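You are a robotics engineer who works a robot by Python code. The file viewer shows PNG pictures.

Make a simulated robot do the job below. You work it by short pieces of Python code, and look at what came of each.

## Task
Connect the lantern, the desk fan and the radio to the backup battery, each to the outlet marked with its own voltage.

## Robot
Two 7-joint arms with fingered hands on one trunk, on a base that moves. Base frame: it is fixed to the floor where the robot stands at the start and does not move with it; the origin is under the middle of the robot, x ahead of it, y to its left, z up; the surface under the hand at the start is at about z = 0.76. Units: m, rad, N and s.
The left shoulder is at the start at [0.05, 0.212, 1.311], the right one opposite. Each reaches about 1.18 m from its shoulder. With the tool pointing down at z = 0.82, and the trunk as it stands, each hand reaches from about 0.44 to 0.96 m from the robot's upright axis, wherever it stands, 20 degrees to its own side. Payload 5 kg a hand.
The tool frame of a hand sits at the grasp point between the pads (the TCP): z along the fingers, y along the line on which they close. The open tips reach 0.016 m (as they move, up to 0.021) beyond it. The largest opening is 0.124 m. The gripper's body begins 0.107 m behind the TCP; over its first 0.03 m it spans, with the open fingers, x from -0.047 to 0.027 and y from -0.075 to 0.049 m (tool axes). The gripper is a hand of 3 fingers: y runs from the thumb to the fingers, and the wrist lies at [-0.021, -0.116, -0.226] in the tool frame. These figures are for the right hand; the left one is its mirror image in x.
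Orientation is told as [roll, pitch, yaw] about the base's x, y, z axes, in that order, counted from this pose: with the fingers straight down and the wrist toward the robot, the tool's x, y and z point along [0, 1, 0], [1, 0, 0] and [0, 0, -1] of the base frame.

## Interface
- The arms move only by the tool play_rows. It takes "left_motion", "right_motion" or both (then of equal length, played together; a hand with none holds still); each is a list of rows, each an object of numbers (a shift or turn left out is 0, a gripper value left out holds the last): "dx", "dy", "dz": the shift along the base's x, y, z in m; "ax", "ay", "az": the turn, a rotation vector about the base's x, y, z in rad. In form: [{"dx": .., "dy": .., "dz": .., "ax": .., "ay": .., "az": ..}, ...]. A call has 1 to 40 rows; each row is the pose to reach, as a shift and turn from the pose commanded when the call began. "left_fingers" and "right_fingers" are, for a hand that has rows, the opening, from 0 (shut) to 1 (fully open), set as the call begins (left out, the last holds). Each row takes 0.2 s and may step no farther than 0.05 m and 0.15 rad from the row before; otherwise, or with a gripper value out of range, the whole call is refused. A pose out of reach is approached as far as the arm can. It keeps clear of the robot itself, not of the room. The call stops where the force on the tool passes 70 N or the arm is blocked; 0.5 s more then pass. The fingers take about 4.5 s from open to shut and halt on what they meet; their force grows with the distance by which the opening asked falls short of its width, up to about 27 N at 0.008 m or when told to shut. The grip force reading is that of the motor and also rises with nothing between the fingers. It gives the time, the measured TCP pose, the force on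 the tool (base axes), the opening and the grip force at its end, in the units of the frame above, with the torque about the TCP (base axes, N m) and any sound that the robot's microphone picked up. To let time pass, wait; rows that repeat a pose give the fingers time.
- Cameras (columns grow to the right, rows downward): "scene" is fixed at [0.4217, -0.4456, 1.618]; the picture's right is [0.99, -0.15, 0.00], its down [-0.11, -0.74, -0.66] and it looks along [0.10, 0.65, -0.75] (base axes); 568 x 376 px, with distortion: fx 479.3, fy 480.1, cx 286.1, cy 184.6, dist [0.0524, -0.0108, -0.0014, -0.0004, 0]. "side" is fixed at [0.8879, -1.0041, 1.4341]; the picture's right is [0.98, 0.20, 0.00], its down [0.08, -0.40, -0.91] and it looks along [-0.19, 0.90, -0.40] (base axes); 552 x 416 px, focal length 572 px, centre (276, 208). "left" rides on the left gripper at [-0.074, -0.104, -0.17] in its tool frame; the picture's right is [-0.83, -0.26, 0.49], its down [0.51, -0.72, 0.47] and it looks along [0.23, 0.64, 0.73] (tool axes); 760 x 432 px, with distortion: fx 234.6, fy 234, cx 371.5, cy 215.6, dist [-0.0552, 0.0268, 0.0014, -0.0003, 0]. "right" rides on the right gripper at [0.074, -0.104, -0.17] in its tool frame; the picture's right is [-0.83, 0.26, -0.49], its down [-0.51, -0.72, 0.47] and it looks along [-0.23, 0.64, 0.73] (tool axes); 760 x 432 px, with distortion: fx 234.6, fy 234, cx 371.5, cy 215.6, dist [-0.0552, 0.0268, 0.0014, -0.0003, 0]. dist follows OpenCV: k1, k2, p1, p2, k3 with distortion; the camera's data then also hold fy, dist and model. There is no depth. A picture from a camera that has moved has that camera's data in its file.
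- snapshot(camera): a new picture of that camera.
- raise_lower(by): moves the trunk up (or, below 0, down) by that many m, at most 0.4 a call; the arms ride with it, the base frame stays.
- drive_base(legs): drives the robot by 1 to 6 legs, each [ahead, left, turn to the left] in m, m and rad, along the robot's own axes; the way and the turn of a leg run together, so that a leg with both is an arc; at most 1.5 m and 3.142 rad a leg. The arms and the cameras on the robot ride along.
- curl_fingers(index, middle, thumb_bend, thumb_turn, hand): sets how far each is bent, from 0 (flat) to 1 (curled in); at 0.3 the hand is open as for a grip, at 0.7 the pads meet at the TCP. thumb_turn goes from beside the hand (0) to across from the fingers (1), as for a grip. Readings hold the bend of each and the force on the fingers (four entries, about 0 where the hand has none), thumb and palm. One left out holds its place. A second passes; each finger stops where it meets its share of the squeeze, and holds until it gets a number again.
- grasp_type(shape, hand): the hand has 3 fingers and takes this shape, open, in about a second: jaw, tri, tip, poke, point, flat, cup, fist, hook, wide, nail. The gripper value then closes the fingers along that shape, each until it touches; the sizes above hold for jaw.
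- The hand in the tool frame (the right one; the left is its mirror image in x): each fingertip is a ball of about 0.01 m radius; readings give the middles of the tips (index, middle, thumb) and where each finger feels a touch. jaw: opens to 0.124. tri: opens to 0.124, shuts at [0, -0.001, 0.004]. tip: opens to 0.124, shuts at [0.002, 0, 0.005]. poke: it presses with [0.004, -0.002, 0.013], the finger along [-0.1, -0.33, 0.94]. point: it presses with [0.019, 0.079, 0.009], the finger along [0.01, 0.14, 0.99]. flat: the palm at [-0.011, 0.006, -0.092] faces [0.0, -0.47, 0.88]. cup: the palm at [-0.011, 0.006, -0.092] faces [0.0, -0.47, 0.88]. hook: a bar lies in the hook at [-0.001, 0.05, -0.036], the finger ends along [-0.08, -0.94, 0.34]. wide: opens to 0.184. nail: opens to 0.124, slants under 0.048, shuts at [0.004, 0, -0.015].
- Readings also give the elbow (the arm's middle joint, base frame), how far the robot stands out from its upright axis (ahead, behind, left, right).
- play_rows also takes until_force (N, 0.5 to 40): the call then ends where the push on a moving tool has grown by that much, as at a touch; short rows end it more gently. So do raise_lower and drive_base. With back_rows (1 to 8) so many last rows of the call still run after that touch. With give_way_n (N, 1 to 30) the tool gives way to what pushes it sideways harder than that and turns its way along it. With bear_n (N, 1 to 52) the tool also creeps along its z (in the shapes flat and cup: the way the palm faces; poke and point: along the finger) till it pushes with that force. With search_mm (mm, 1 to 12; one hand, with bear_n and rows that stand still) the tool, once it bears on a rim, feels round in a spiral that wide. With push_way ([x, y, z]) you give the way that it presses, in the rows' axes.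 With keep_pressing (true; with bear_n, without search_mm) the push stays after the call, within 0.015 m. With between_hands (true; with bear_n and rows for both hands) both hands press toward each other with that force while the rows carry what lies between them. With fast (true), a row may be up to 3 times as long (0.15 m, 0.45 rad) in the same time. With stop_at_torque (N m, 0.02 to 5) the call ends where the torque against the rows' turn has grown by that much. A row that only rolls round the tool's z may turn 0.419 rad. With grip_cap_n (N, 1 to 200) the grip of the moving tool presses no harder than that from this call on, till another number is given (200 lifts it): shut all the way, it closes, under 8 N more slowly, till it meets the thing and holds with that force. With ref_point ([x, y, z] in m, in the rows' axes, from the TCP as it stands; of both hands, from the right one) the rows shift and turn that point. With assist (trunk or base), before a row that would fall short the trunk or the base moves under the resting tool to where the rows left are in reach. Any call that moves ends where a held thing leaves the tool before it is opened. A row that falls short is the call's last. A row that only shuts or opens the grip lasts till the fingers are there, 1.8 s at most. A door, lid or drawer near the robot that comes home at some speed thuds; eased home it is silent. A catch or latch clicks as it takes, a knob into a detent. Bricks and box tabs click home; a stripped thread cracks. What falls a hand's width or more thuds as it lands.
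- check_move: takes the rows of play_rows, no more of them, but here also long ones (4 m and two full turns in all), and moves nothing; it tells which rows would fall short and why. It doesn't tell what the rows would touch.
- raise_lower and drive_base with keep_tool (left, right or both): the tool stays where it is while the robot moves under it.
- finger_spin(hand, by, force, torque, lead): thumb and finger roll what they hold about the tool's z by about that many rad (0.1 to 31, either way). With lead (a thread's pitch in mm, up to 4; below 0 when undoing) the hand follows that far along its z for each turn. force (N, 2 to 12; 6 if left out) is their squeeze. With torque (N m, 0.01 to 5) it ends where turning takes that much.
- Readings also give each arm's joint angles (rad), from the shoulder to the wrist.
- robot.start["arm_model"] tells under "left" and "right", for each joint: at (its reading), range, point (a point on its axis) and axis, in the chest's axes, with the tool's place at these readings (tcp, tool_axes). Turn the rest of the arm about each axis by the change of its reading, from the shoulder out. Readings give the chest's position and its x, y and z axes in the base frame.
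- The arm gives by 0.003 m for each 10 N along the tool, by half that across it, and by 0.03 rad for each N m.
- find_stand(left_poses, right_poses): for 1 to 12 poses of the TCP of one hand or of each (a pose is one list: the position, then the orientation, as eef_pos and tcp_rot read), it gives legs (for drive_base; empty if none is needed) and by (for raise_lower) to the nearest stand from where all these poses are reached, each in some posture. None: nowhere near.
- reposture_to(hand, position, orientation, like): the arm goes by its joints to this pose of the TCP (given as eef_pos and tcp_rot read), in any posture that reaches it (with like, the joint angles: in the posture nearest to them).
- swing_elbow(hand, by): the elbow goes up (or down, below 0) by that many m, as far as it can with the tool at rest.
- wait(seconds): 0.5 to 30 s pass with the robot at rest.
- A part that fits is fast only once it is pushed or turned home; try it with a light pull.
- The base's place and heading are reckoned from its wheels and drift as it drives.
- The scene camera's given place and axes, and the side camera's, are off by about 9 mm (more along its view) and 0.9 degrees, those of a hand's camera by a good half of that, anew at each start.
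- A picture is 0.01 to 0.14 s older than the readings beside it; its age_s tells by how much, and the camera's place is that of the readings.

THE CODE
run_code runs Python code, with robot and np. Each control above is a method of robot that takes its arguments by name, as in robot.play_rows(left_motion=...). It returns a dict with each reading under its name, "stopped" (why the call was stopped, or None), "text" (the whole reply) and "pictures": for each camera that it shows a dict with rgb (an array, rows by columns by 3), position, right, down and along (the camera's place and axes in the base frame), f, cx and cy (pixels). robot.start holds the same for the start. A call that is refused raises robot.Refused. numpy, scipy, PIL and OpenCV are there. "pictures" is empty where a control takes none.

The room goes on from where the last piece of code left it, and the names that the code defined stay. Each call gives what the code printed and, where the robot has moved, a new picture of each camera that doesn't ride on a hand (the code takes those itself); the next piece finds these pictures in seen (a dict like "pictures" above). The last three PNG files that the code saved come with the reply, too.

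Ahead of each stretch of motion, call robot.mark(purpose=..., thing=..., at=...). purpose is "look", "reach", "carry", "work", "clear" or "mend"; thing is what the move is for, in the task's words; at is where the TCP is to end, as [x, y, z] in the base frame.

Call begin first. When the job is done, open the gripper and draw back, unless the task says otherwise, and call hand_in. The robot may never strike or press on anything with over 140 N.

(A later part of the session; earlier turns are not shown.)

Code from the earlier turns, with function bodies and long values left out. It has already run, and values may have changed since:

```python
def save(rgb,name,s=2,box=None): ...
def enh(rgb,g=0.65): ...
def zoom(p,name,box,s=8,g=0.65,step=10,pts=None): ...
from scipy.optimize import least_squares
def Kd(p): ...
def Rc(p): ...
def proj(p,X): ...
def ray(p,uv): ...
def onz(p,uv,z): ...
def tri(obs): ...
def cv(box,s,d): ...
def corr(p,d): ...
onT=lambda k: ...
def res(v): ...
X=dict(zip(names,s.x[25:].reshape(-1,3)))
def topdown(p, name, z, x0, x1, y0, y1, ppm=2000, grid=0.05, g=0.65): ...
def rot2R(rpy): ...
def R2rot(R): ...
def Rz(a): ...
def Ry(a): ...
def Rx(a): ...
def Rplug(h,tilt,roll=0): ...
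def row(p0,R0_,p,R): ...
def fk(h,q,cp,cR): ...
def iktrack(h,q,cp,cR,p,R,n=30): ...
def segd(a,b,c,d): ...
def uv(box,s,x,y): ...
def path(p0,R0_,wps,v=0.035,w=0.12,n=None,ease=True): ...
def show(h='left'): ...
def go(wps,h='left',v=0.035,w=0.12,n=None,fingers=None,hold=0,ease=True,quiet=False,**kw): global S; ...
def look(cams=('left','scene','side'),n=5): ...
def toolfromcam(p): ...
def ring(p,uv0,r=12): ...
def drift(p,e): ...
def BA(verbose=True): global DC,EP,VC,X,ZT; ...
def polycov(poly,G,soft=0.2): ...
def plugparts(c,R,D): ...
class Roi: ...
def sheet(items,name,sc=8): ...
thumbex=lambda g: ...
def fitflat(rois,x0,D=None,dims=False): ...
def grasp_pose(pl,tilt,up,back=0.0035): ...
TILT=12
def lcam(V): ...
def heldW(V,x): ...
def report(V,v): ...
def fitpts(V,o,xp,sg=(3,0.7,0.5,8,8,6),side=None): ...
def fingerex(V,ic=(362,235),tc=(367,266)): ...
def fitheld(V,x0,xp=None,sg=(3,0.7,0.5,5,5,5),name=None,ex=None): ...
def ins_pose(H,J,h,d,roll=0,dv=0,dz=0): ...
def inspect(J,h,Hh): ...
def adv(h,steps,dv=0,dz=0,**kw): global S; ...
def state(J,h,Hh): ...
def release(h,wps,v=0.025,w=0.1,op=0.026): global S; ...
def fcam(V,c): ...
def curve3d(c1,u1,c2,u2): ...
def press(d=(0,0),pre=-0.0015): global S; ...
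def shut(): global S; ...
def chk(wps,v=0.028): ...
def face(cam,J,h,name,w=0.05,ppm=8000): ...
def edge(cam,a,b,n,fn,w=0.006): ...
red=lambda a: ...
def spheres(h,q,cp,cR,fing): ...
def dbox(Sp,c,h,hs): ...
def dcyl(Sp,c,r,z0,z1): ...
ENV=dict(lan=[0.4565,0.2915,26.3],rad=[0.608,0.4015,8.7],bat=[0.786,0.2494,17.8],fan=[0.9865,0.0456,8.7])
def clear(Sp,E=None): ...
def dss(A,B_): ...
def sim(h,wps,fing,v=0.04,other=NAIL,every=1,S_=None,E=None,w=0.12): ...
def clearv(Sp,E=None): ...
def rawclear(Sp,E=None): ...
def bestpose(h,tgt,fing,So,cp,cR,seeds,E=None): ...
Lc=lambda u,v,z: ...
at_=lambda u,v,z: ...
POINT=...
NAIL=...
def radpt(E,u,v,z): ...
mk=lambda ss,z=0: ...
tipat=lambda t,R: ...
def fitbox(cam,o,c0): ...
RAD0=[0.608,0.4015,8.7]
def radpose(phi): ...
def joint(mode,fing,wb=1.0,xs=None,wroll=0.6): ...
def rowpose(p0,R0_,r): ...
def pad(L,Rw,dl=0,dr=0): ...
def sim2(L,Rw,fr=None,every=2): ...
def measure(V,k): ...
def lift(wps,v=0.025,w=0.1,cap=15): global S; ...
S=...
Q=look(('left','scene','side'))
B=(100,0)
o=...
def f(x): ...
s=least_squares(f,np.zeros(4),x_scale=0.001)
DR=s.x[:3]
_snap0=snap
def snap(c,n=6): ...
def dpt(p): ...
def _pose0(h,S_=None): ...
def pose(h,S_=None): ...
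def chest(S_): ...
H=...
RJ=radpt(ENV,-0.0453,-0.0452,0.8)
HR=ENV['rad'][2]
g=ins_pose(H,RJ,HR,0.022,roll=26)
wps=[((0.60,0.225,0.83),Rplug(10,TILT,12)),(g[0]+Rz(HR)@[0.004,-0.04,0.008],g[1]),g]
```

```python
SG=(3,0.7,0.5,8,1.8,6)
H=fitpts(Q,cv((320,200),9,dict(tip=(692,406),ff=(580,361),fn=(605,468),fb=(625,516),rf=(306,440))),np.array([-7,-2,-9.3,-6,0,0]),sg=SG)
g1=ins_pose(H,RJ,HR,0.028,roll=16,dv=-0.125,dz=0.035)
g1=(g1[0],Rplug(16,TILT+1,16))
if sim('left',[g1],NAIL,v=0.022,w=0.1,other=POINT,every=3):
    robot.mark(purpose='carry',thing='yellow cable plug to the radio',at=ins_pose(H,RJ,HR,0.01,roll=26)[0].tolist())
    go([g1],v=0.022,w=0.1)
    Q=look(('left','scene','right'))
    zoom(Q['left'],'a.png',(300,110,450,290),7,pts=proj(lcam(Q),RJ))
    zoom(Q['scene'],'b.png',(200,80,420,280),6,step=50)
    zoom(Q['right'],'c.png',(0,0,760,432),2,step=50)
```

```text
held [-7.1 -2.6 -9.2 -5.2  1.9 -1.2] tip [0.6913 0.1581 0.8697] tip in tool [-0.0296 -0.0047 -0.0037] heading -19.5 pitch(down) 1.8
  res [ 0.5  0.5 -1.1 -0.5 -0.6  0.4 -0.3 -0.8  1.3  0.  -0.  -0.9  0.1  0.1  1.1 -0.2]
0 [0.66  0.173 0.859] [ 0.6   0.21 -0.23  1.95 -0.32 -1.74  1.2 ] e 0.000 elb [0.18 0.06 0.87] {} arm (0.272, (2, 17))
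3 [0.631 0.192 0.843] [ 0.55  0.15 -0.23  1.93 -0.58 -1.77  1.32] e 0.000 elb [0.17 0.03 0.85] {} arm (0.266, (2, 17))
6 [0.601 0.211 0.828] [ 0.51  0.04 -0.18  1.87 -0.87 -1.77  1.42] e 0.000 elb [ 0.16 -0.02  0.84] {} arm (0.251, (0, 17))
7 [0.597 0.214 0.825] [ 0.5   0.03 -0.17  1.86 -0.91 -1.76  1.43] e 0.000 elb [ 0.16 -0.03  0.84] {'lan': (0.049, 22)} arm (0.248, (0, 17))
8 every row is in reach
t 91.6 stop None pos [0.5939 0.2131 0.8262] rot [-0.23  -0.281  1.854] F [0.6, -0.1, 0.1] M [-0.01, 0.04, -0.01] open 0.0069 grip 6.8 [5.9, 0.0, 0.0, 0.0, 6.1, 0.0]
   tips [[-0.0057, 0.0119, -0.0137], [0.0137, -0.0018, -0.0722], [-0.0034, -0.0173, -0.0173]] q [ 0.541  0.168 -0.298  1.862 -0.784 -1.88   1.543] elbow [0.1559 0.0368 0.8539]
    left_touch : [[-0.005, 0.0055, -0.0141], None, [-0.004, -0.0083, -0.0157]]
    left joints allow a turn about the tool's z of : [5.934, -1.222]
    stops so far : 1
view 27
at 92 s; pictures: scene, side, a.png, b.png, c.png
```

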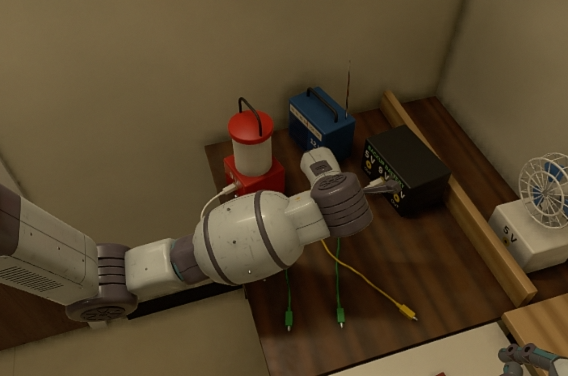

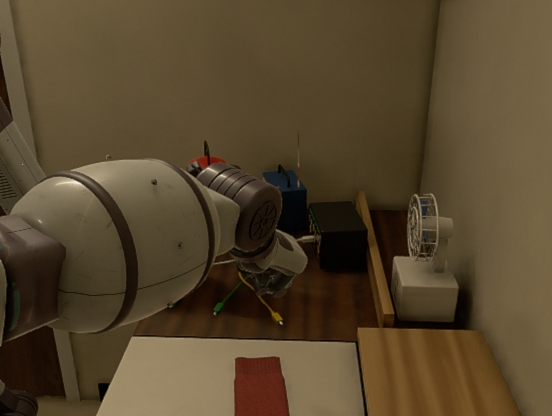

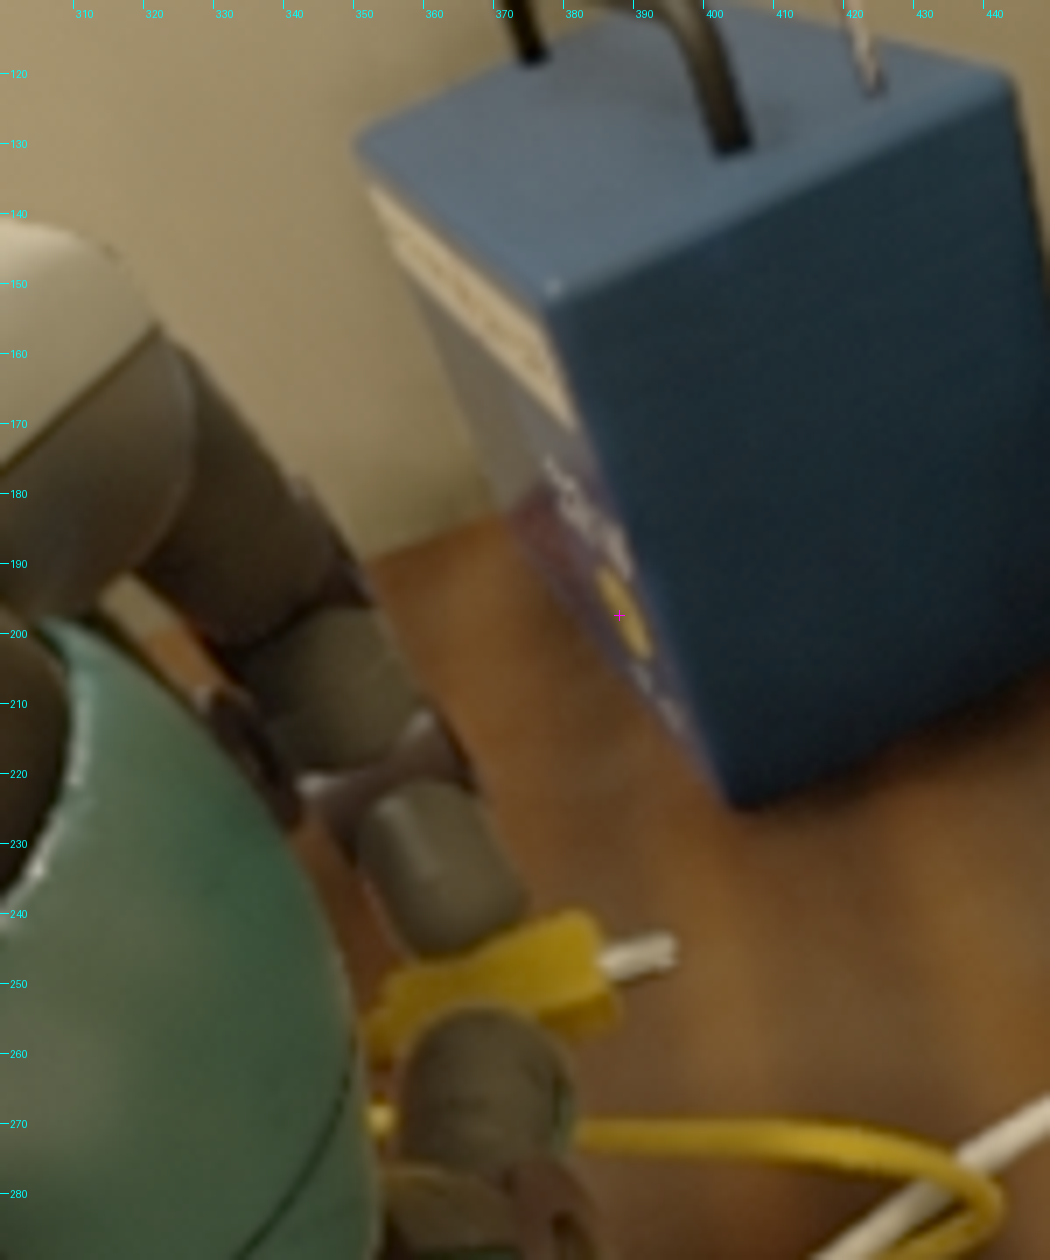

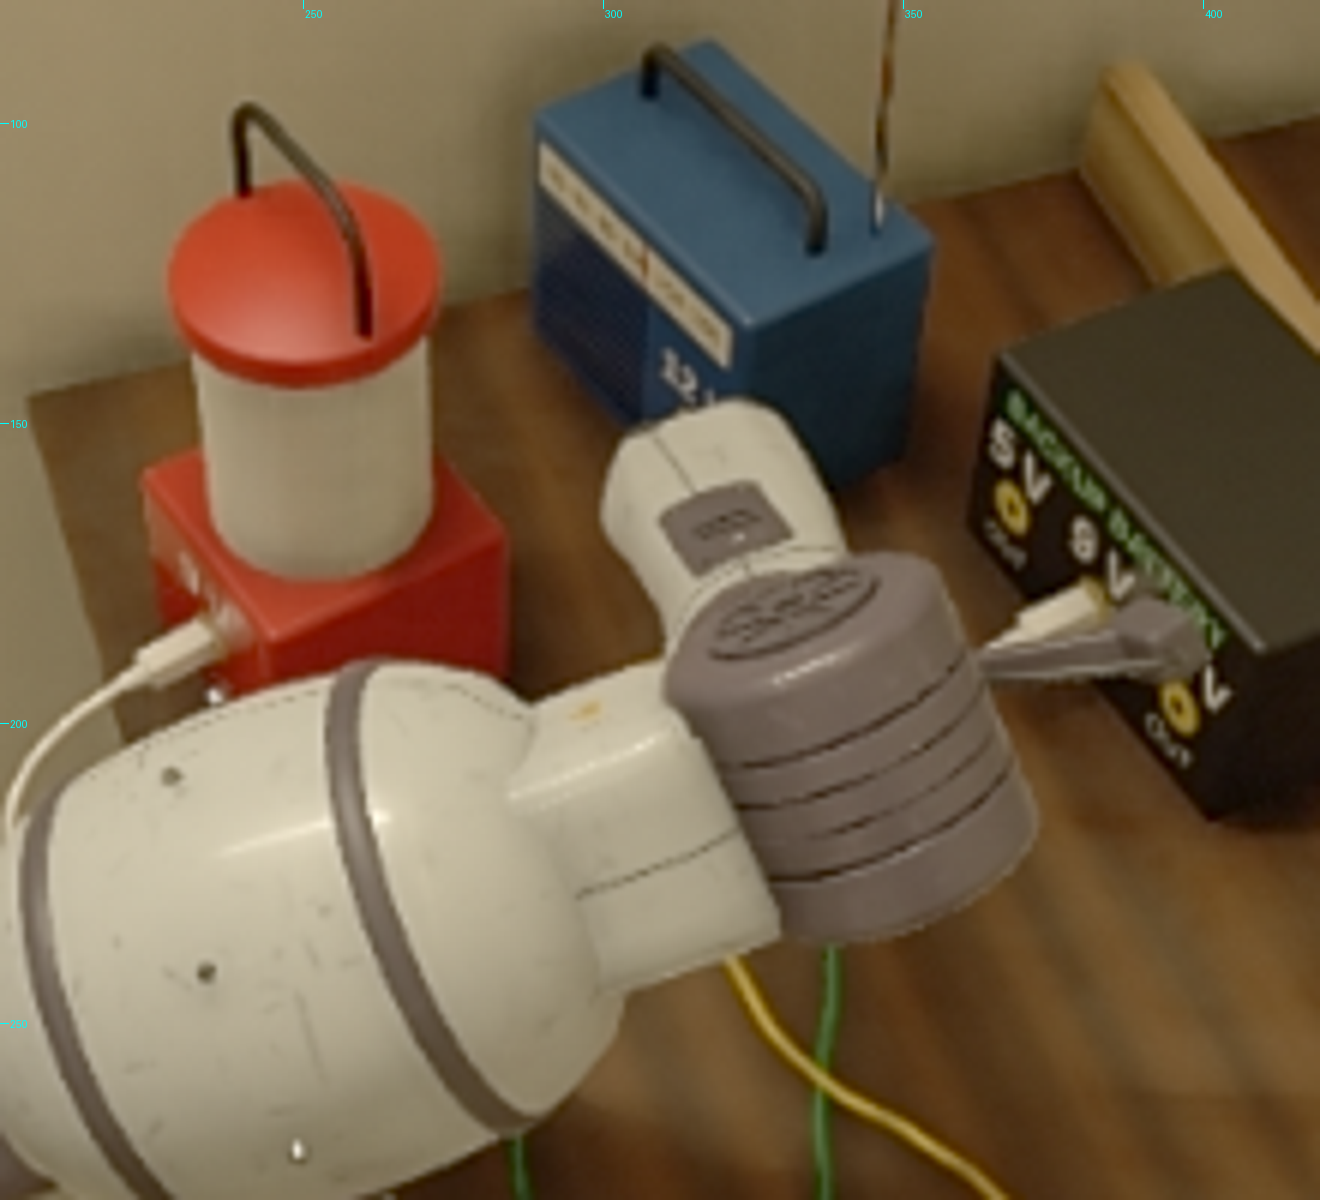

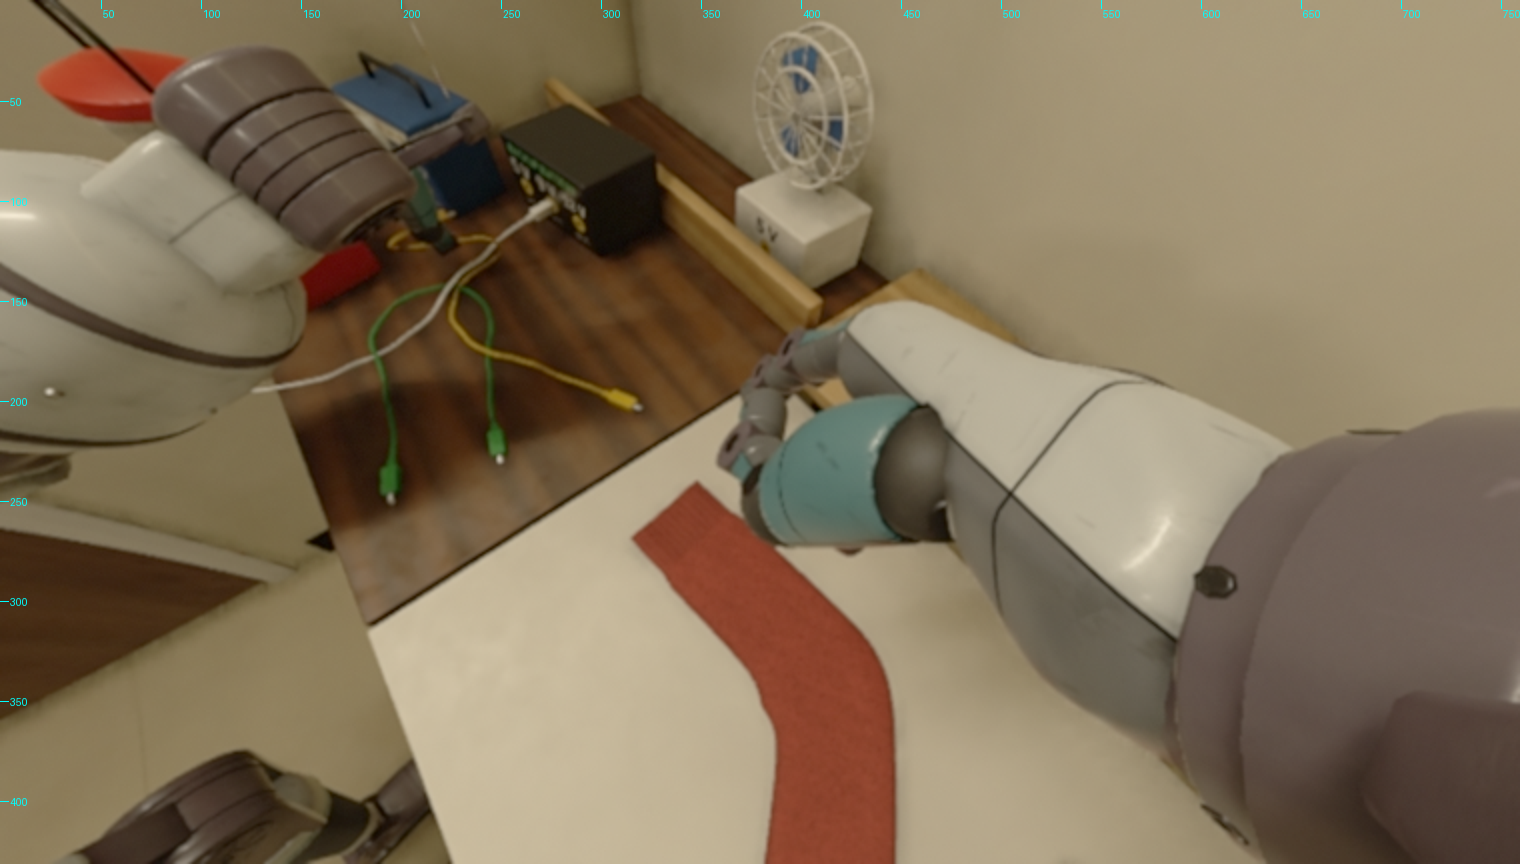

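```python
u=ring(Q['left'],uv((300,110),7,624,612),9);print(u,onz(lcam(Q),u,0.8),RJ)
d=ray(lcam(Q),u);o_=lcam(Q)['position'];RJc=o_+d*((RJ-o_)@d);print(RJc)
RJ=np.r_[(0.6*RJc+0.4*RJ)[:2],0.8]
g=ins_pose(H,RJ,HR,0.009,roll=26)
wps=[(g[0]+Rz(HR)@[-0.002,-0.045,0.010],ins_pose(H,RJ,HR-2,0.009,roll=24)[1]),g]
if sim('left',wps,NAIL,v=0.02,w=0.1,other=POINT,every=1):
    go(wps,v=0.02,w=0.1,fingers=0,grip_cap_n=18)
    state(RJ,HR,H)
    Q=inspect(RJ,HR,H)
    rp=lambda k:np.r_[ENV['rad'][:2],0]+Rz(ENV['rad'][2]-8.7)@(X[k]-np.r_[RAD0[:2],0])
    zoom(Q['left'],'b.png',(100,0,700,432),2.6,step=50,pts=proj(lcam(Q),[rp(k) for k in('rTff','rTbn','rTfn','rBfn','rBbn')]+[X['J5'],X['bBff'],X['bTff']]))
```

```text
[388.7133 196.9508] [0.6015 0.3469 0.8   ] [0.6006 0.346  0.8   ]
[0.6017 0.3464 0.8003]
0 [0.596 0.219 0.824] [ 0.52  0.06 -0.19  1.85 -0.91 -1.79  1.47] e 0.000 elb [ 0.16 -0.01  0.84] {'lan': (0.046, 22)} arm (0.246, (0, 17))
1 [0.594 0.233 0.819] [ 0.52  0.04 -0.17  1.81 -0.95 -1.76  1.49] e 0.000 elb [ 0.17 -0.02  0.84] {'lan': (0.038, 22)} arm (0.249, (0, 17))
2 [0.591 0.25  0.814] [ 0.53  0.05 -0.16  1.78 -0.98 -1.76  1.53] e 0.000 elb [ 0.17 -0.02  0.85] {'lan': (0.032, 22), 'rad': (0.041, 19), 'tab': (0.048, 15)} arm (0.256, (0, 17))
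3 [0.588 0.267 0.809] [ 0.53  0.06 -0.14  1.74 -1.   -1.75  1.56] e 0.000 elb [ 0.17 -0.01  0.85] {'lan': (0.03, 22), 'rad': (0.035, 20), 'tab': (0.041, 15)} arm (0.265, (0, 17))
4 [0.583 0.284 0.804] [ 0.54  0.07 -0.13  1.72 -1.01 -1.74  1.59] e 0.000 elb [ 0.17 -0.    0.85] {'lan': (0.032, 22), 'rad': (0.03, 20), 'tab': (0.036, 15)} arm (0.276, (0, 17))
5 [0.579 0.301 0.8  ] [ 0.54  0.09 -0.12  1.69 -1.01 -1.73  1.61] e 0.000 elb [0.17 0.01 0.85] {'lan': (0.031, 10), 'rad': (0.028, 20), 'tab': (0.03, 15)} arm (0.289, (0, 17))
6 [0.573 0.318 0.796] [ 0.54  0.1  -0.1   1.67 -1.01 -1.72  1.62] e 0.000 elb [0.17 0.01 0.85] {'lan': (0.026, 10), 'rad': (0.027, 20), 'tab': (0.025, 15)} arm (0.304, (0, 17))
7 [0.567 0.331 0.793] [ 0.54  0.12 -0.09  1.66 -1.01 -1.71  1.63] e 0.000 elb [0.16 0.02 0.85] {'lan': (0.022, 10), 'rad': (0.027, 16), 'tab': (0.022, 15)} arm (0.316, (0, 17))
8 [0.565 0.338 0.791] [ 0.54  0.12 -0.09  1.65 -1.01 -1.71  1.63] e 0.000 elb [0.16 0.02 0.85] {'lan': (0.021, 10), 'rad': (0.027, 16), 'tab': (0.02, 15)} arm (0.323, (0, 17))
9 every row is in reach
t 93.9 stop None pos [0.5602 0.3381 0.7927] rot [-0.285 -0.446  2.08 ] F [0.3, -0.2, 0.4] M [0.0, 0.01, 0.0] open 0.0074 grip 7.6 [6.7, 0.0, 0.1, 0.0, 6.8, 0.0]
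   tips [[-0.0057, 0.0119, -0.0137], [0.0137, -0.0018, -0.0722], [-0.0035, -0.017, -0.0173]] q [ 0.548  0.206 -0.171  1.662 -0.916 -1.782  1.679] elbow [0.1514 0.0578 0.8551]
    left_touch : [[-0.0047, 0.0055, -0.0138], None, [-0.0042, -0.0084, -0.0159]]
    left joints allow a turn about the tool's z of : [5.76, -2.094]
    stops so far : 1
t 93.9 stop: None | tip-jack cam [-9.   0.4 -0.5] read [-10.2   0.2   1.3] F [ 0.2 -0.3  0.4] M [0.0, 0.01, 0.0] grip 7.6 0.0074 [[-0.0047, 0.0055, -0.0138], None, [-0.0042, -0.0084, -0.0159]]
view 28
tip rel jack (along,left,up) mm [-8.8  0.5 -0.2]
at 94 s; pictures: scene, side, a.png, b.png
```

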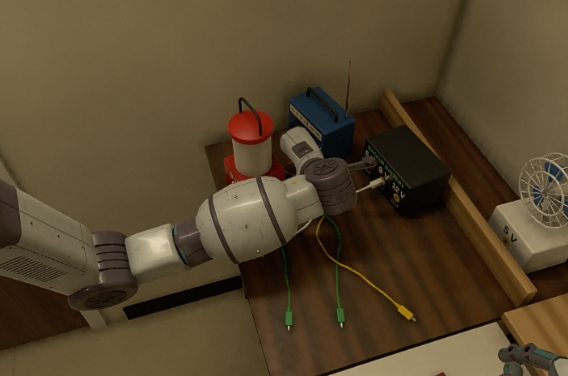

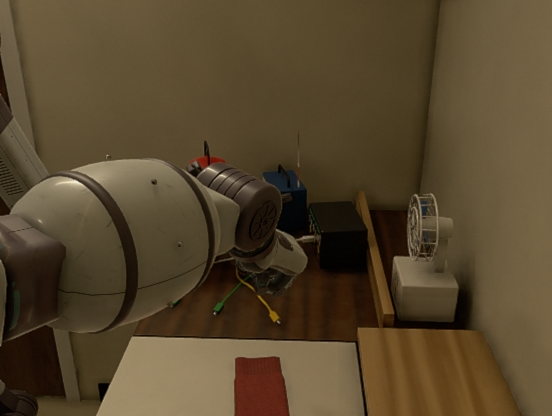

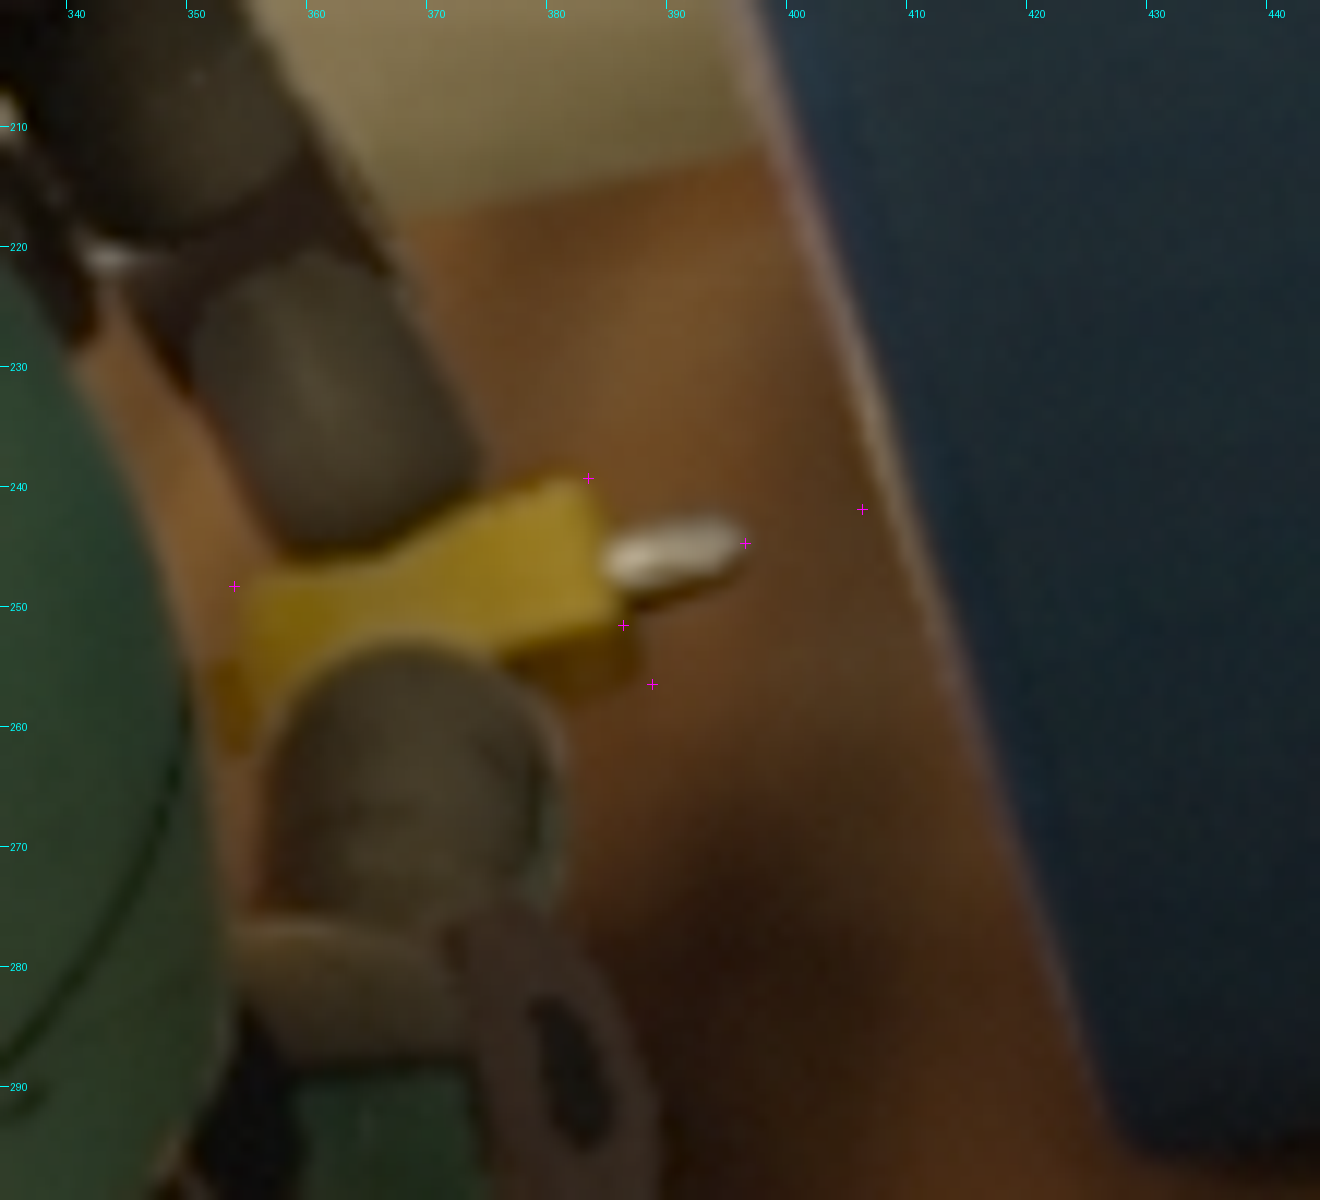

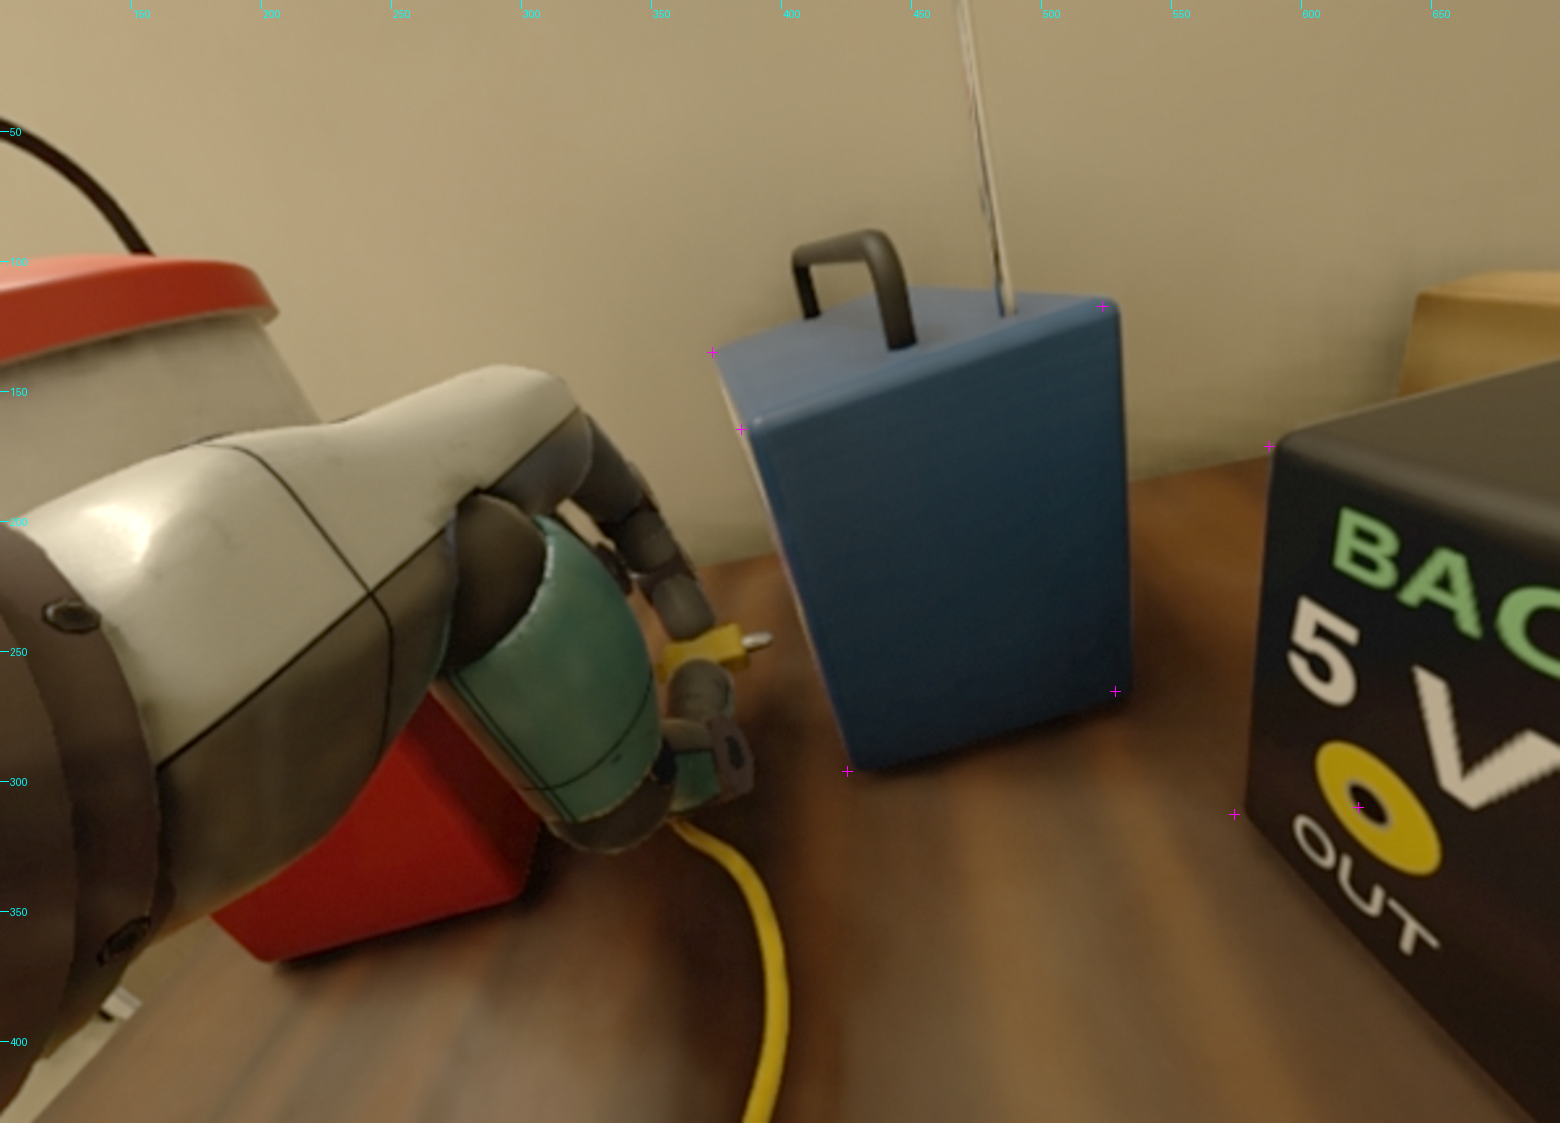

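```python
cp,cR=chest(S)
qL,e,_=iktrack('left',S['left_joint angles'],cp,cR,*ins_pose(H,RJ,HR,-0.012,roll=26));SL=spheres('left',qL,cp,cR,NAIL)
for t in((0.055,-0.058,0.86),(0.055,-0.05,0.865)):
    out=bestpose('right',radpt(ENV,*t),POINT,SL,cp,cR,[[1.66,-0.15,-1.66,0.9,-1.65,0.85,-2.7],[1.58,-0.19,-1.42,0.7,-1.3,1.1,-1.9]])
Rb_=rot2R(np.radians([20,22,52]))
wpsR=[((0.77,0.0,1.03),rot2R(np.radians([22,16,48]))),tipat(radpt(ENV,0.10,-0.11,0.95),Rb_),tipat(radpt(ENV,0.064,-0.058,0.86),Rb_)]
sim('right',wpsR,POINT,v=0.033)
Sp=spheres('right',iktrack('right',out[0][1],cp,cR,*tipat(radpt(ENV,0.054,-0.058,0.86),Rb_))[0],cp,cR,POINT);print(np.round(rawclear(Sp),3),dss(Sp,SL))
```

```text
cost 0.46 [ 1.63 -0.24 -1.55  0.59 -1.35  1.04 -2.71] p [0.665 0.305 0.885] rot [35. 27. 52.] env 0.015 20 arm (0.06, (6, 2)) elb [ 0.56 -0.19  1.18]
   cost 0.46 [ 1.63 -0.24 -1.55  0.59 -1.35  1.04 -2.71] p [0.665 0.305 0.886] rot [35. 27. 52.] env 0.015 20 arm (0.06, (6, 2)) elb [ 0.56 -0.19  1.18]
   cost 0.47 [ 1.6  -0.3  -1.57  0.36 -0.94  1.14 -2.36] p [0.657 0.332 0.916] rot [64. 52. 44.] env 0.019 14 arm (0.046, (6, 2)) elb [ 0.54 -0.17  1.17]
   cost 0.46 [ 1.61 -0.31 -1.56  0.36 -0.95  1.14 -2.38] p [0.657 0.332 0.916] rot [62. 51. 44.] env 0.019 14 arm (0.047, (6, 2)) elb [ 0.54 -0.17  1.17]
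0 [ 0.706 -0.283  0.966] [ 1.62  1.18 -1.51  2.02 -1.6   0.84 -2.62] e 0.000 elb [ 0.53 -0.81  1.25] {} arm (0.314, (17, 0))
1 [ 0.716 -0.258  0.977] [ 1.64  1.12 -1.5   1.99 -1.6   0.87 -2.59] e 0.000 elb [ 0.55 -0.79  1.25] {} arm (0.297, (17, 0))
2 [ 0.728 -0.227  0.989] [ 1.67  1.05 -1.49  1.95 -1.61  0.91 -2.56] e 0.000 elb [ 0.57 -0.76  1.25] {} arm (0.277, (17, 0))
3 [ 0.738 -0.196  1.   ] [ 1.7   0.97 -1.49  1.9  -1.6   0.95 -2.54] e 0.000 elb [ 0.59 -0.73  1.25] {} arm (0.259, (17, 0))
4 [ 0.747 -0.165  1.009] [ 1.72  0.9  -1.49  1.85 -1.6   0.98 -2.52] e 0.000 elb [ 0.61 -0.7   1.25] {} arm (0.242, (17, 0))
5 [ 0.755 -0.133  1.016] [ 1.74  0.83 -1.49  1.79 -1.6   1.   -2.51] e 0.000 elb [ 0.63 -0.67  1.25] {} arm (0.227, (17, 0))
6 [ 0.761 -0.102  1.022] [ 1.76  0.76 -1.49  1.73 -1.59  1.03 -2.5 ] e 0.000 elb [ 0.64 -0.64  1.25] {} arm (0.213, (17, 0))
7 [ 0.766 -0.071  1.026] [ 1.77  0.68 -1.49  1.68 -1.59  1.05 -2.5 ] e 0.000 elb [ 0.65 -0.61  1.25] {} arm (0.201, (17, 0))
8 [ 0.769 -0.039  1.029] [ 1.78  0.61 -1.5   1.61 -1.59  1.06 -2.5 ] e 0.000 elb [ 0.66 -0.57  1.26] {} arm (0.19, (17, 0))
9 [ 0.77  -0.008  1.03 ] [ 1.79  0.54 -1.5   1.55 -1.58  1.08 -2.5 ] e 0.000 elb [ 0.67 -0.54  1.26] {} arm (0.173, (17, 2))
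10 [0.77  0.025 1.029] [ 1.8   0.47 -1.5   1.48 -1.58  1.09 -2.5 ] e 0.000 elb [ 0.67 -0.5   1.26] {} arm (0.154, (17, 2))
11 [0.768 0.061 1.027] [ 1.8   0.39 -1.51  1.4  -1.57  1.11 -2.51] e 0.000 elb [ 0.67 -0.47  1.26] {} arm (0.135, (17, 2))
12 [0.765 0.098 1.023] [ 1.8   0.3  -1.51  1.31 -1.57  1.12 -2.53] e 0.000 elb [ 0.67 -0.42  1.26] {} arm (0.12, (17, 2))
13 [0.76  0.135 1.017] [ 1.8   0.21 -1.52  1.2  -1.56  1.13 -2.55] e 0.000 elb [ 0.67 -0.38  1.26] {} arm (0.112, (17, 2))
14 [0.755 0.172 1.01 ] [ 1.8   0.11 -1.52  1.09 -1.55  1.14 -2.59] e 0.000 elb [ 0.65 -0.34  1.26] {} arm (0.112, (17, 2))
15 [0.749 0.206 1.002] [ 1.79  0.02 -1.52  0.97 -1.54  1.15 -2.63] e 0.000 elb [ 0.64 -0.29  1.25] {} arm (0.114, (14, 2))
16 [0.742 0.235 0.993] [ 1.79 -0.06 -1.52  0.85 -1.53  1.16 -2.67] e 0.000 elb [ 0.62 -0.26  1.25] {} arm (0.112, (19, 2))
17 [0.734 0.259 0.982] [ 1.78 -0.14 -1.52  0.75 -1.52  1.16 -2.71] e 0.000 elb [ 0.6  -0.23  1.25] {} arm (0.11, (19, 2))
18 [0.726 0.276 0.97 ] [ 1.76 -0.19 -1.53  0.67 -1.52  1.15 -2.73] e 0.000 elb [ 0.59 -0.2   1.24] {} arm (0.107, (19, 2))
19 [0.714 0.289 0.95 ] [ 1.74 -0.23 -1.54  0.64 -1.53  1.13 -2.73] e 0.000 elb [ 0.58 -0.19  1.23] {} arm (0.1, (19, 2))
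20 [0.697 0.3   0.921] [ 1.71 -0.26 -1.56  0.62 -1.54  1.09 -2.72] e 0.000 elb [ 0.57 -0.18  1.22] {'rad': (0.033, 17), 'ant': (0.035, 14)} arm (0.091, (19, 2))
21 [0.682 0.306 0.895] [ 1.68 -0.27 -1.58  0.62 -1.56  1.06 -2.71] e 0.000 elb [ 0.56 -0.18  1.2 ] {'rad': (0.016, 17), 'ant': (0.019, 20), 'bat': (0.036, 18)} arm (0.087, (19, 2))
22 [0.674 0.308 0.882] [ 1.66 -0.28 -1.58  0.62 -1.57  1.05 -2.7 ] e 0.000 elb [ 0.56 -0.18  1.2 ] {'rad': (0.01, 17), 'ant': (0.011, 20), 'bat': (0.023, 18)} arm (0.087, (19, 2))
23 every row is in reach
[ 0.116  0.081  0.086  0.092  0.089  0.063  0.075  0.047  0.064  0.035  0.056  0.028  0.046  0.034  0.018  0.029  0.02  -0.     0.023  0.041  0.006
  0.181  0.226  0.25   0.317  0.352  0.392  0.415  0.444] (0.063, (14, 9))
at 96 s; pictures: scene, side
```

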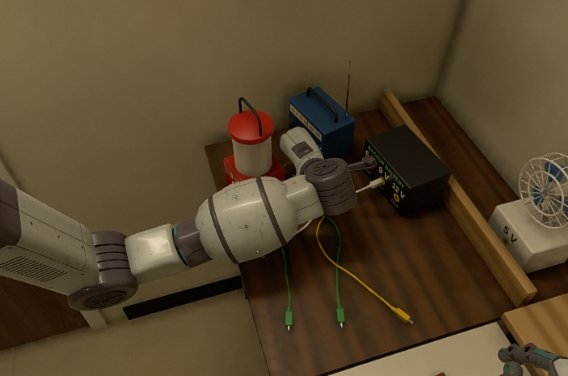

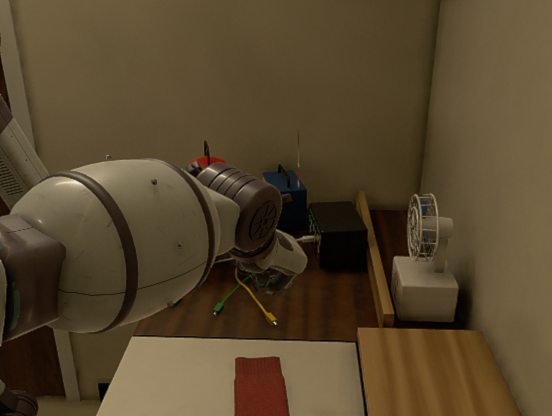

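```python
Rb_=rot2R(np.radians([35,27,52]))
wpsR=[((0.76,0.0,1.02),rot2R(np.radians([29,18,48]))),tipat(radpt(ENV,0.10,-0.115,0.94),Rb_),tipat(radpt(ENV,0.066,-0.058,0.858),Rb_)]
if sim('right',wpsR,POINT,v=0.033,every=3):
    robot.mark(purpose='reach',thing='radio, to steady it',at=wpsR[-1][0].tolist())
    go(wpsR,h='right',v=0.033)
    state(RJ,HR,H)
    Q=inspect(RJ,HR,H)
    zoom(Q['left'],'b.png',(100,0,700,432),2.6,step=50,pts=proj(lcam(Q),[rp(k) for k in('rTff','rTbn','rTfn','rBfn','rBbn')]+[X['J5'],X['bBff'],X['bTff']]))
    zoom(snap('right',3),'c.png',(150,50,600,400),3,step=50)
```

```text
0 [ 0.705 -0.283  0.965] [ 1.61  1.18 -1.51  2.02 -1.6   0.83 -2.62] e 0.000 elb [ 0.53 -0.81  1.25] {} arm (0.313, (17, 0))
3 [ 0.732 -0.196  0.994] [ 1.68  0.98 -1.49  1.9  -1.57  0.93 -2.54] e 0.000 elb [ 0.59 -0.74  1.24] {} arm (0.255, (17, 0))
6 [ 0.752 -0.103  1.013] [ 1.73  0.77 -1.48  1.73 -1.54  1.   -2.51] e 0.000 elb [ 0.64 -0.65  1.24] {} arm (0.205, (17, 0))
9 [ 0.76  -0.009  1.02 ] [ 1.75  0.56 -1.48  1.54 -1.5   1.05 -2.5 ] e 0.000 elb [ 0.67 -0.55  1.24] {} arm (0.164, (17, 2))
12 [0.756 0.094 1.014] [ 1.75  0.33 -1.48  1.29 -1.45  1.09 -2.53] e 0.000 elb [ 0.67 -0.44  1.24] {} arm (0.109, (17, 2))
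15 [0.745 0.199 0.994] [ 1.74  0.06 -1.47  0.93 -1.38  1.14 -2.62] e 0.000 elb [ 0.64 -0.31  1.23] {} arm (0.106, (19, 2))
18 [0.727 0.273 0.964] [ 1.71 -0.19 -1.46  0.55 -1.34  1.17 -2.76] e 0.000 elb [ 0.59 -0.21  1.22] {} arm (0.098, (19, 2))
21 [0.682 0.307 0.895] [ 1.63 -0.29 -1.49  0.45 -1.36  1.09 -2.79] e 0.000 elb [ 0.55 -0.17  1.19] {'rad': (0.018, 17), 'ant': (0.029, 20), 'bat': (0.025, 18)} arm (0.086, (19, 2))
22 [0.674 0.31  0.883] [ 1.62 -0.3  -1.5   0.45 -1.37  1.08 -2.79] e 0.000 elb [ 0.55 -0.17  1.18] {'rad': (0.012, 17), 'ant': (0.02, 20), 'bat': (0.013, 18)} arm (0.08, (1, 2))
23 every row is in reach
t 101.6 stop None pos [0.6743 0.3107 0.8839] rot [0.61  0.466 0.912] F [-0.7, 0.2, 0.2] M [-0.03, 0.0, -0.04] open 0.119 grip 0.0 [0.0, 0.1, 0.0, 0.0, 0.1, 0.0]
   tips [[0.0196, 0.0774, 0.0008], [-0.0141, -0.0093, -0.0687], [0.0229, 0.0366, -0.0326]] q [ 1.609 -0.311 -1.463  0.426 -1.393  1.086 -2.806] elbow [ 0.5407 -0.1635  1.1807]
    left_touch : [[-0.0046, 0.0052, -0.0143], None, [-0.0033, -0.0086, -0.0161]]
    right joints allow a turn about the tool's z of : [0.349, 0.0]
    stops so far : 1
t 101.6 stop: None | tip-jack cam [-8.8  0.6 -0.4] read [-10.1   0.3   1.6] F [ 0.2 -0.6 -0.1] M [-0.02, 0.03, 0.04] grip 7.8 0.0074 [[-0.0046, 0.0052, -0.0143], None, [-0.0033, -0.0086, -0.0161]]
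view 29
tip rel jack (along,left,up) mm [-8.8  0.6 -0.4]
at 102 s; pictures: scene, side, a.png, b.png, c.png
```

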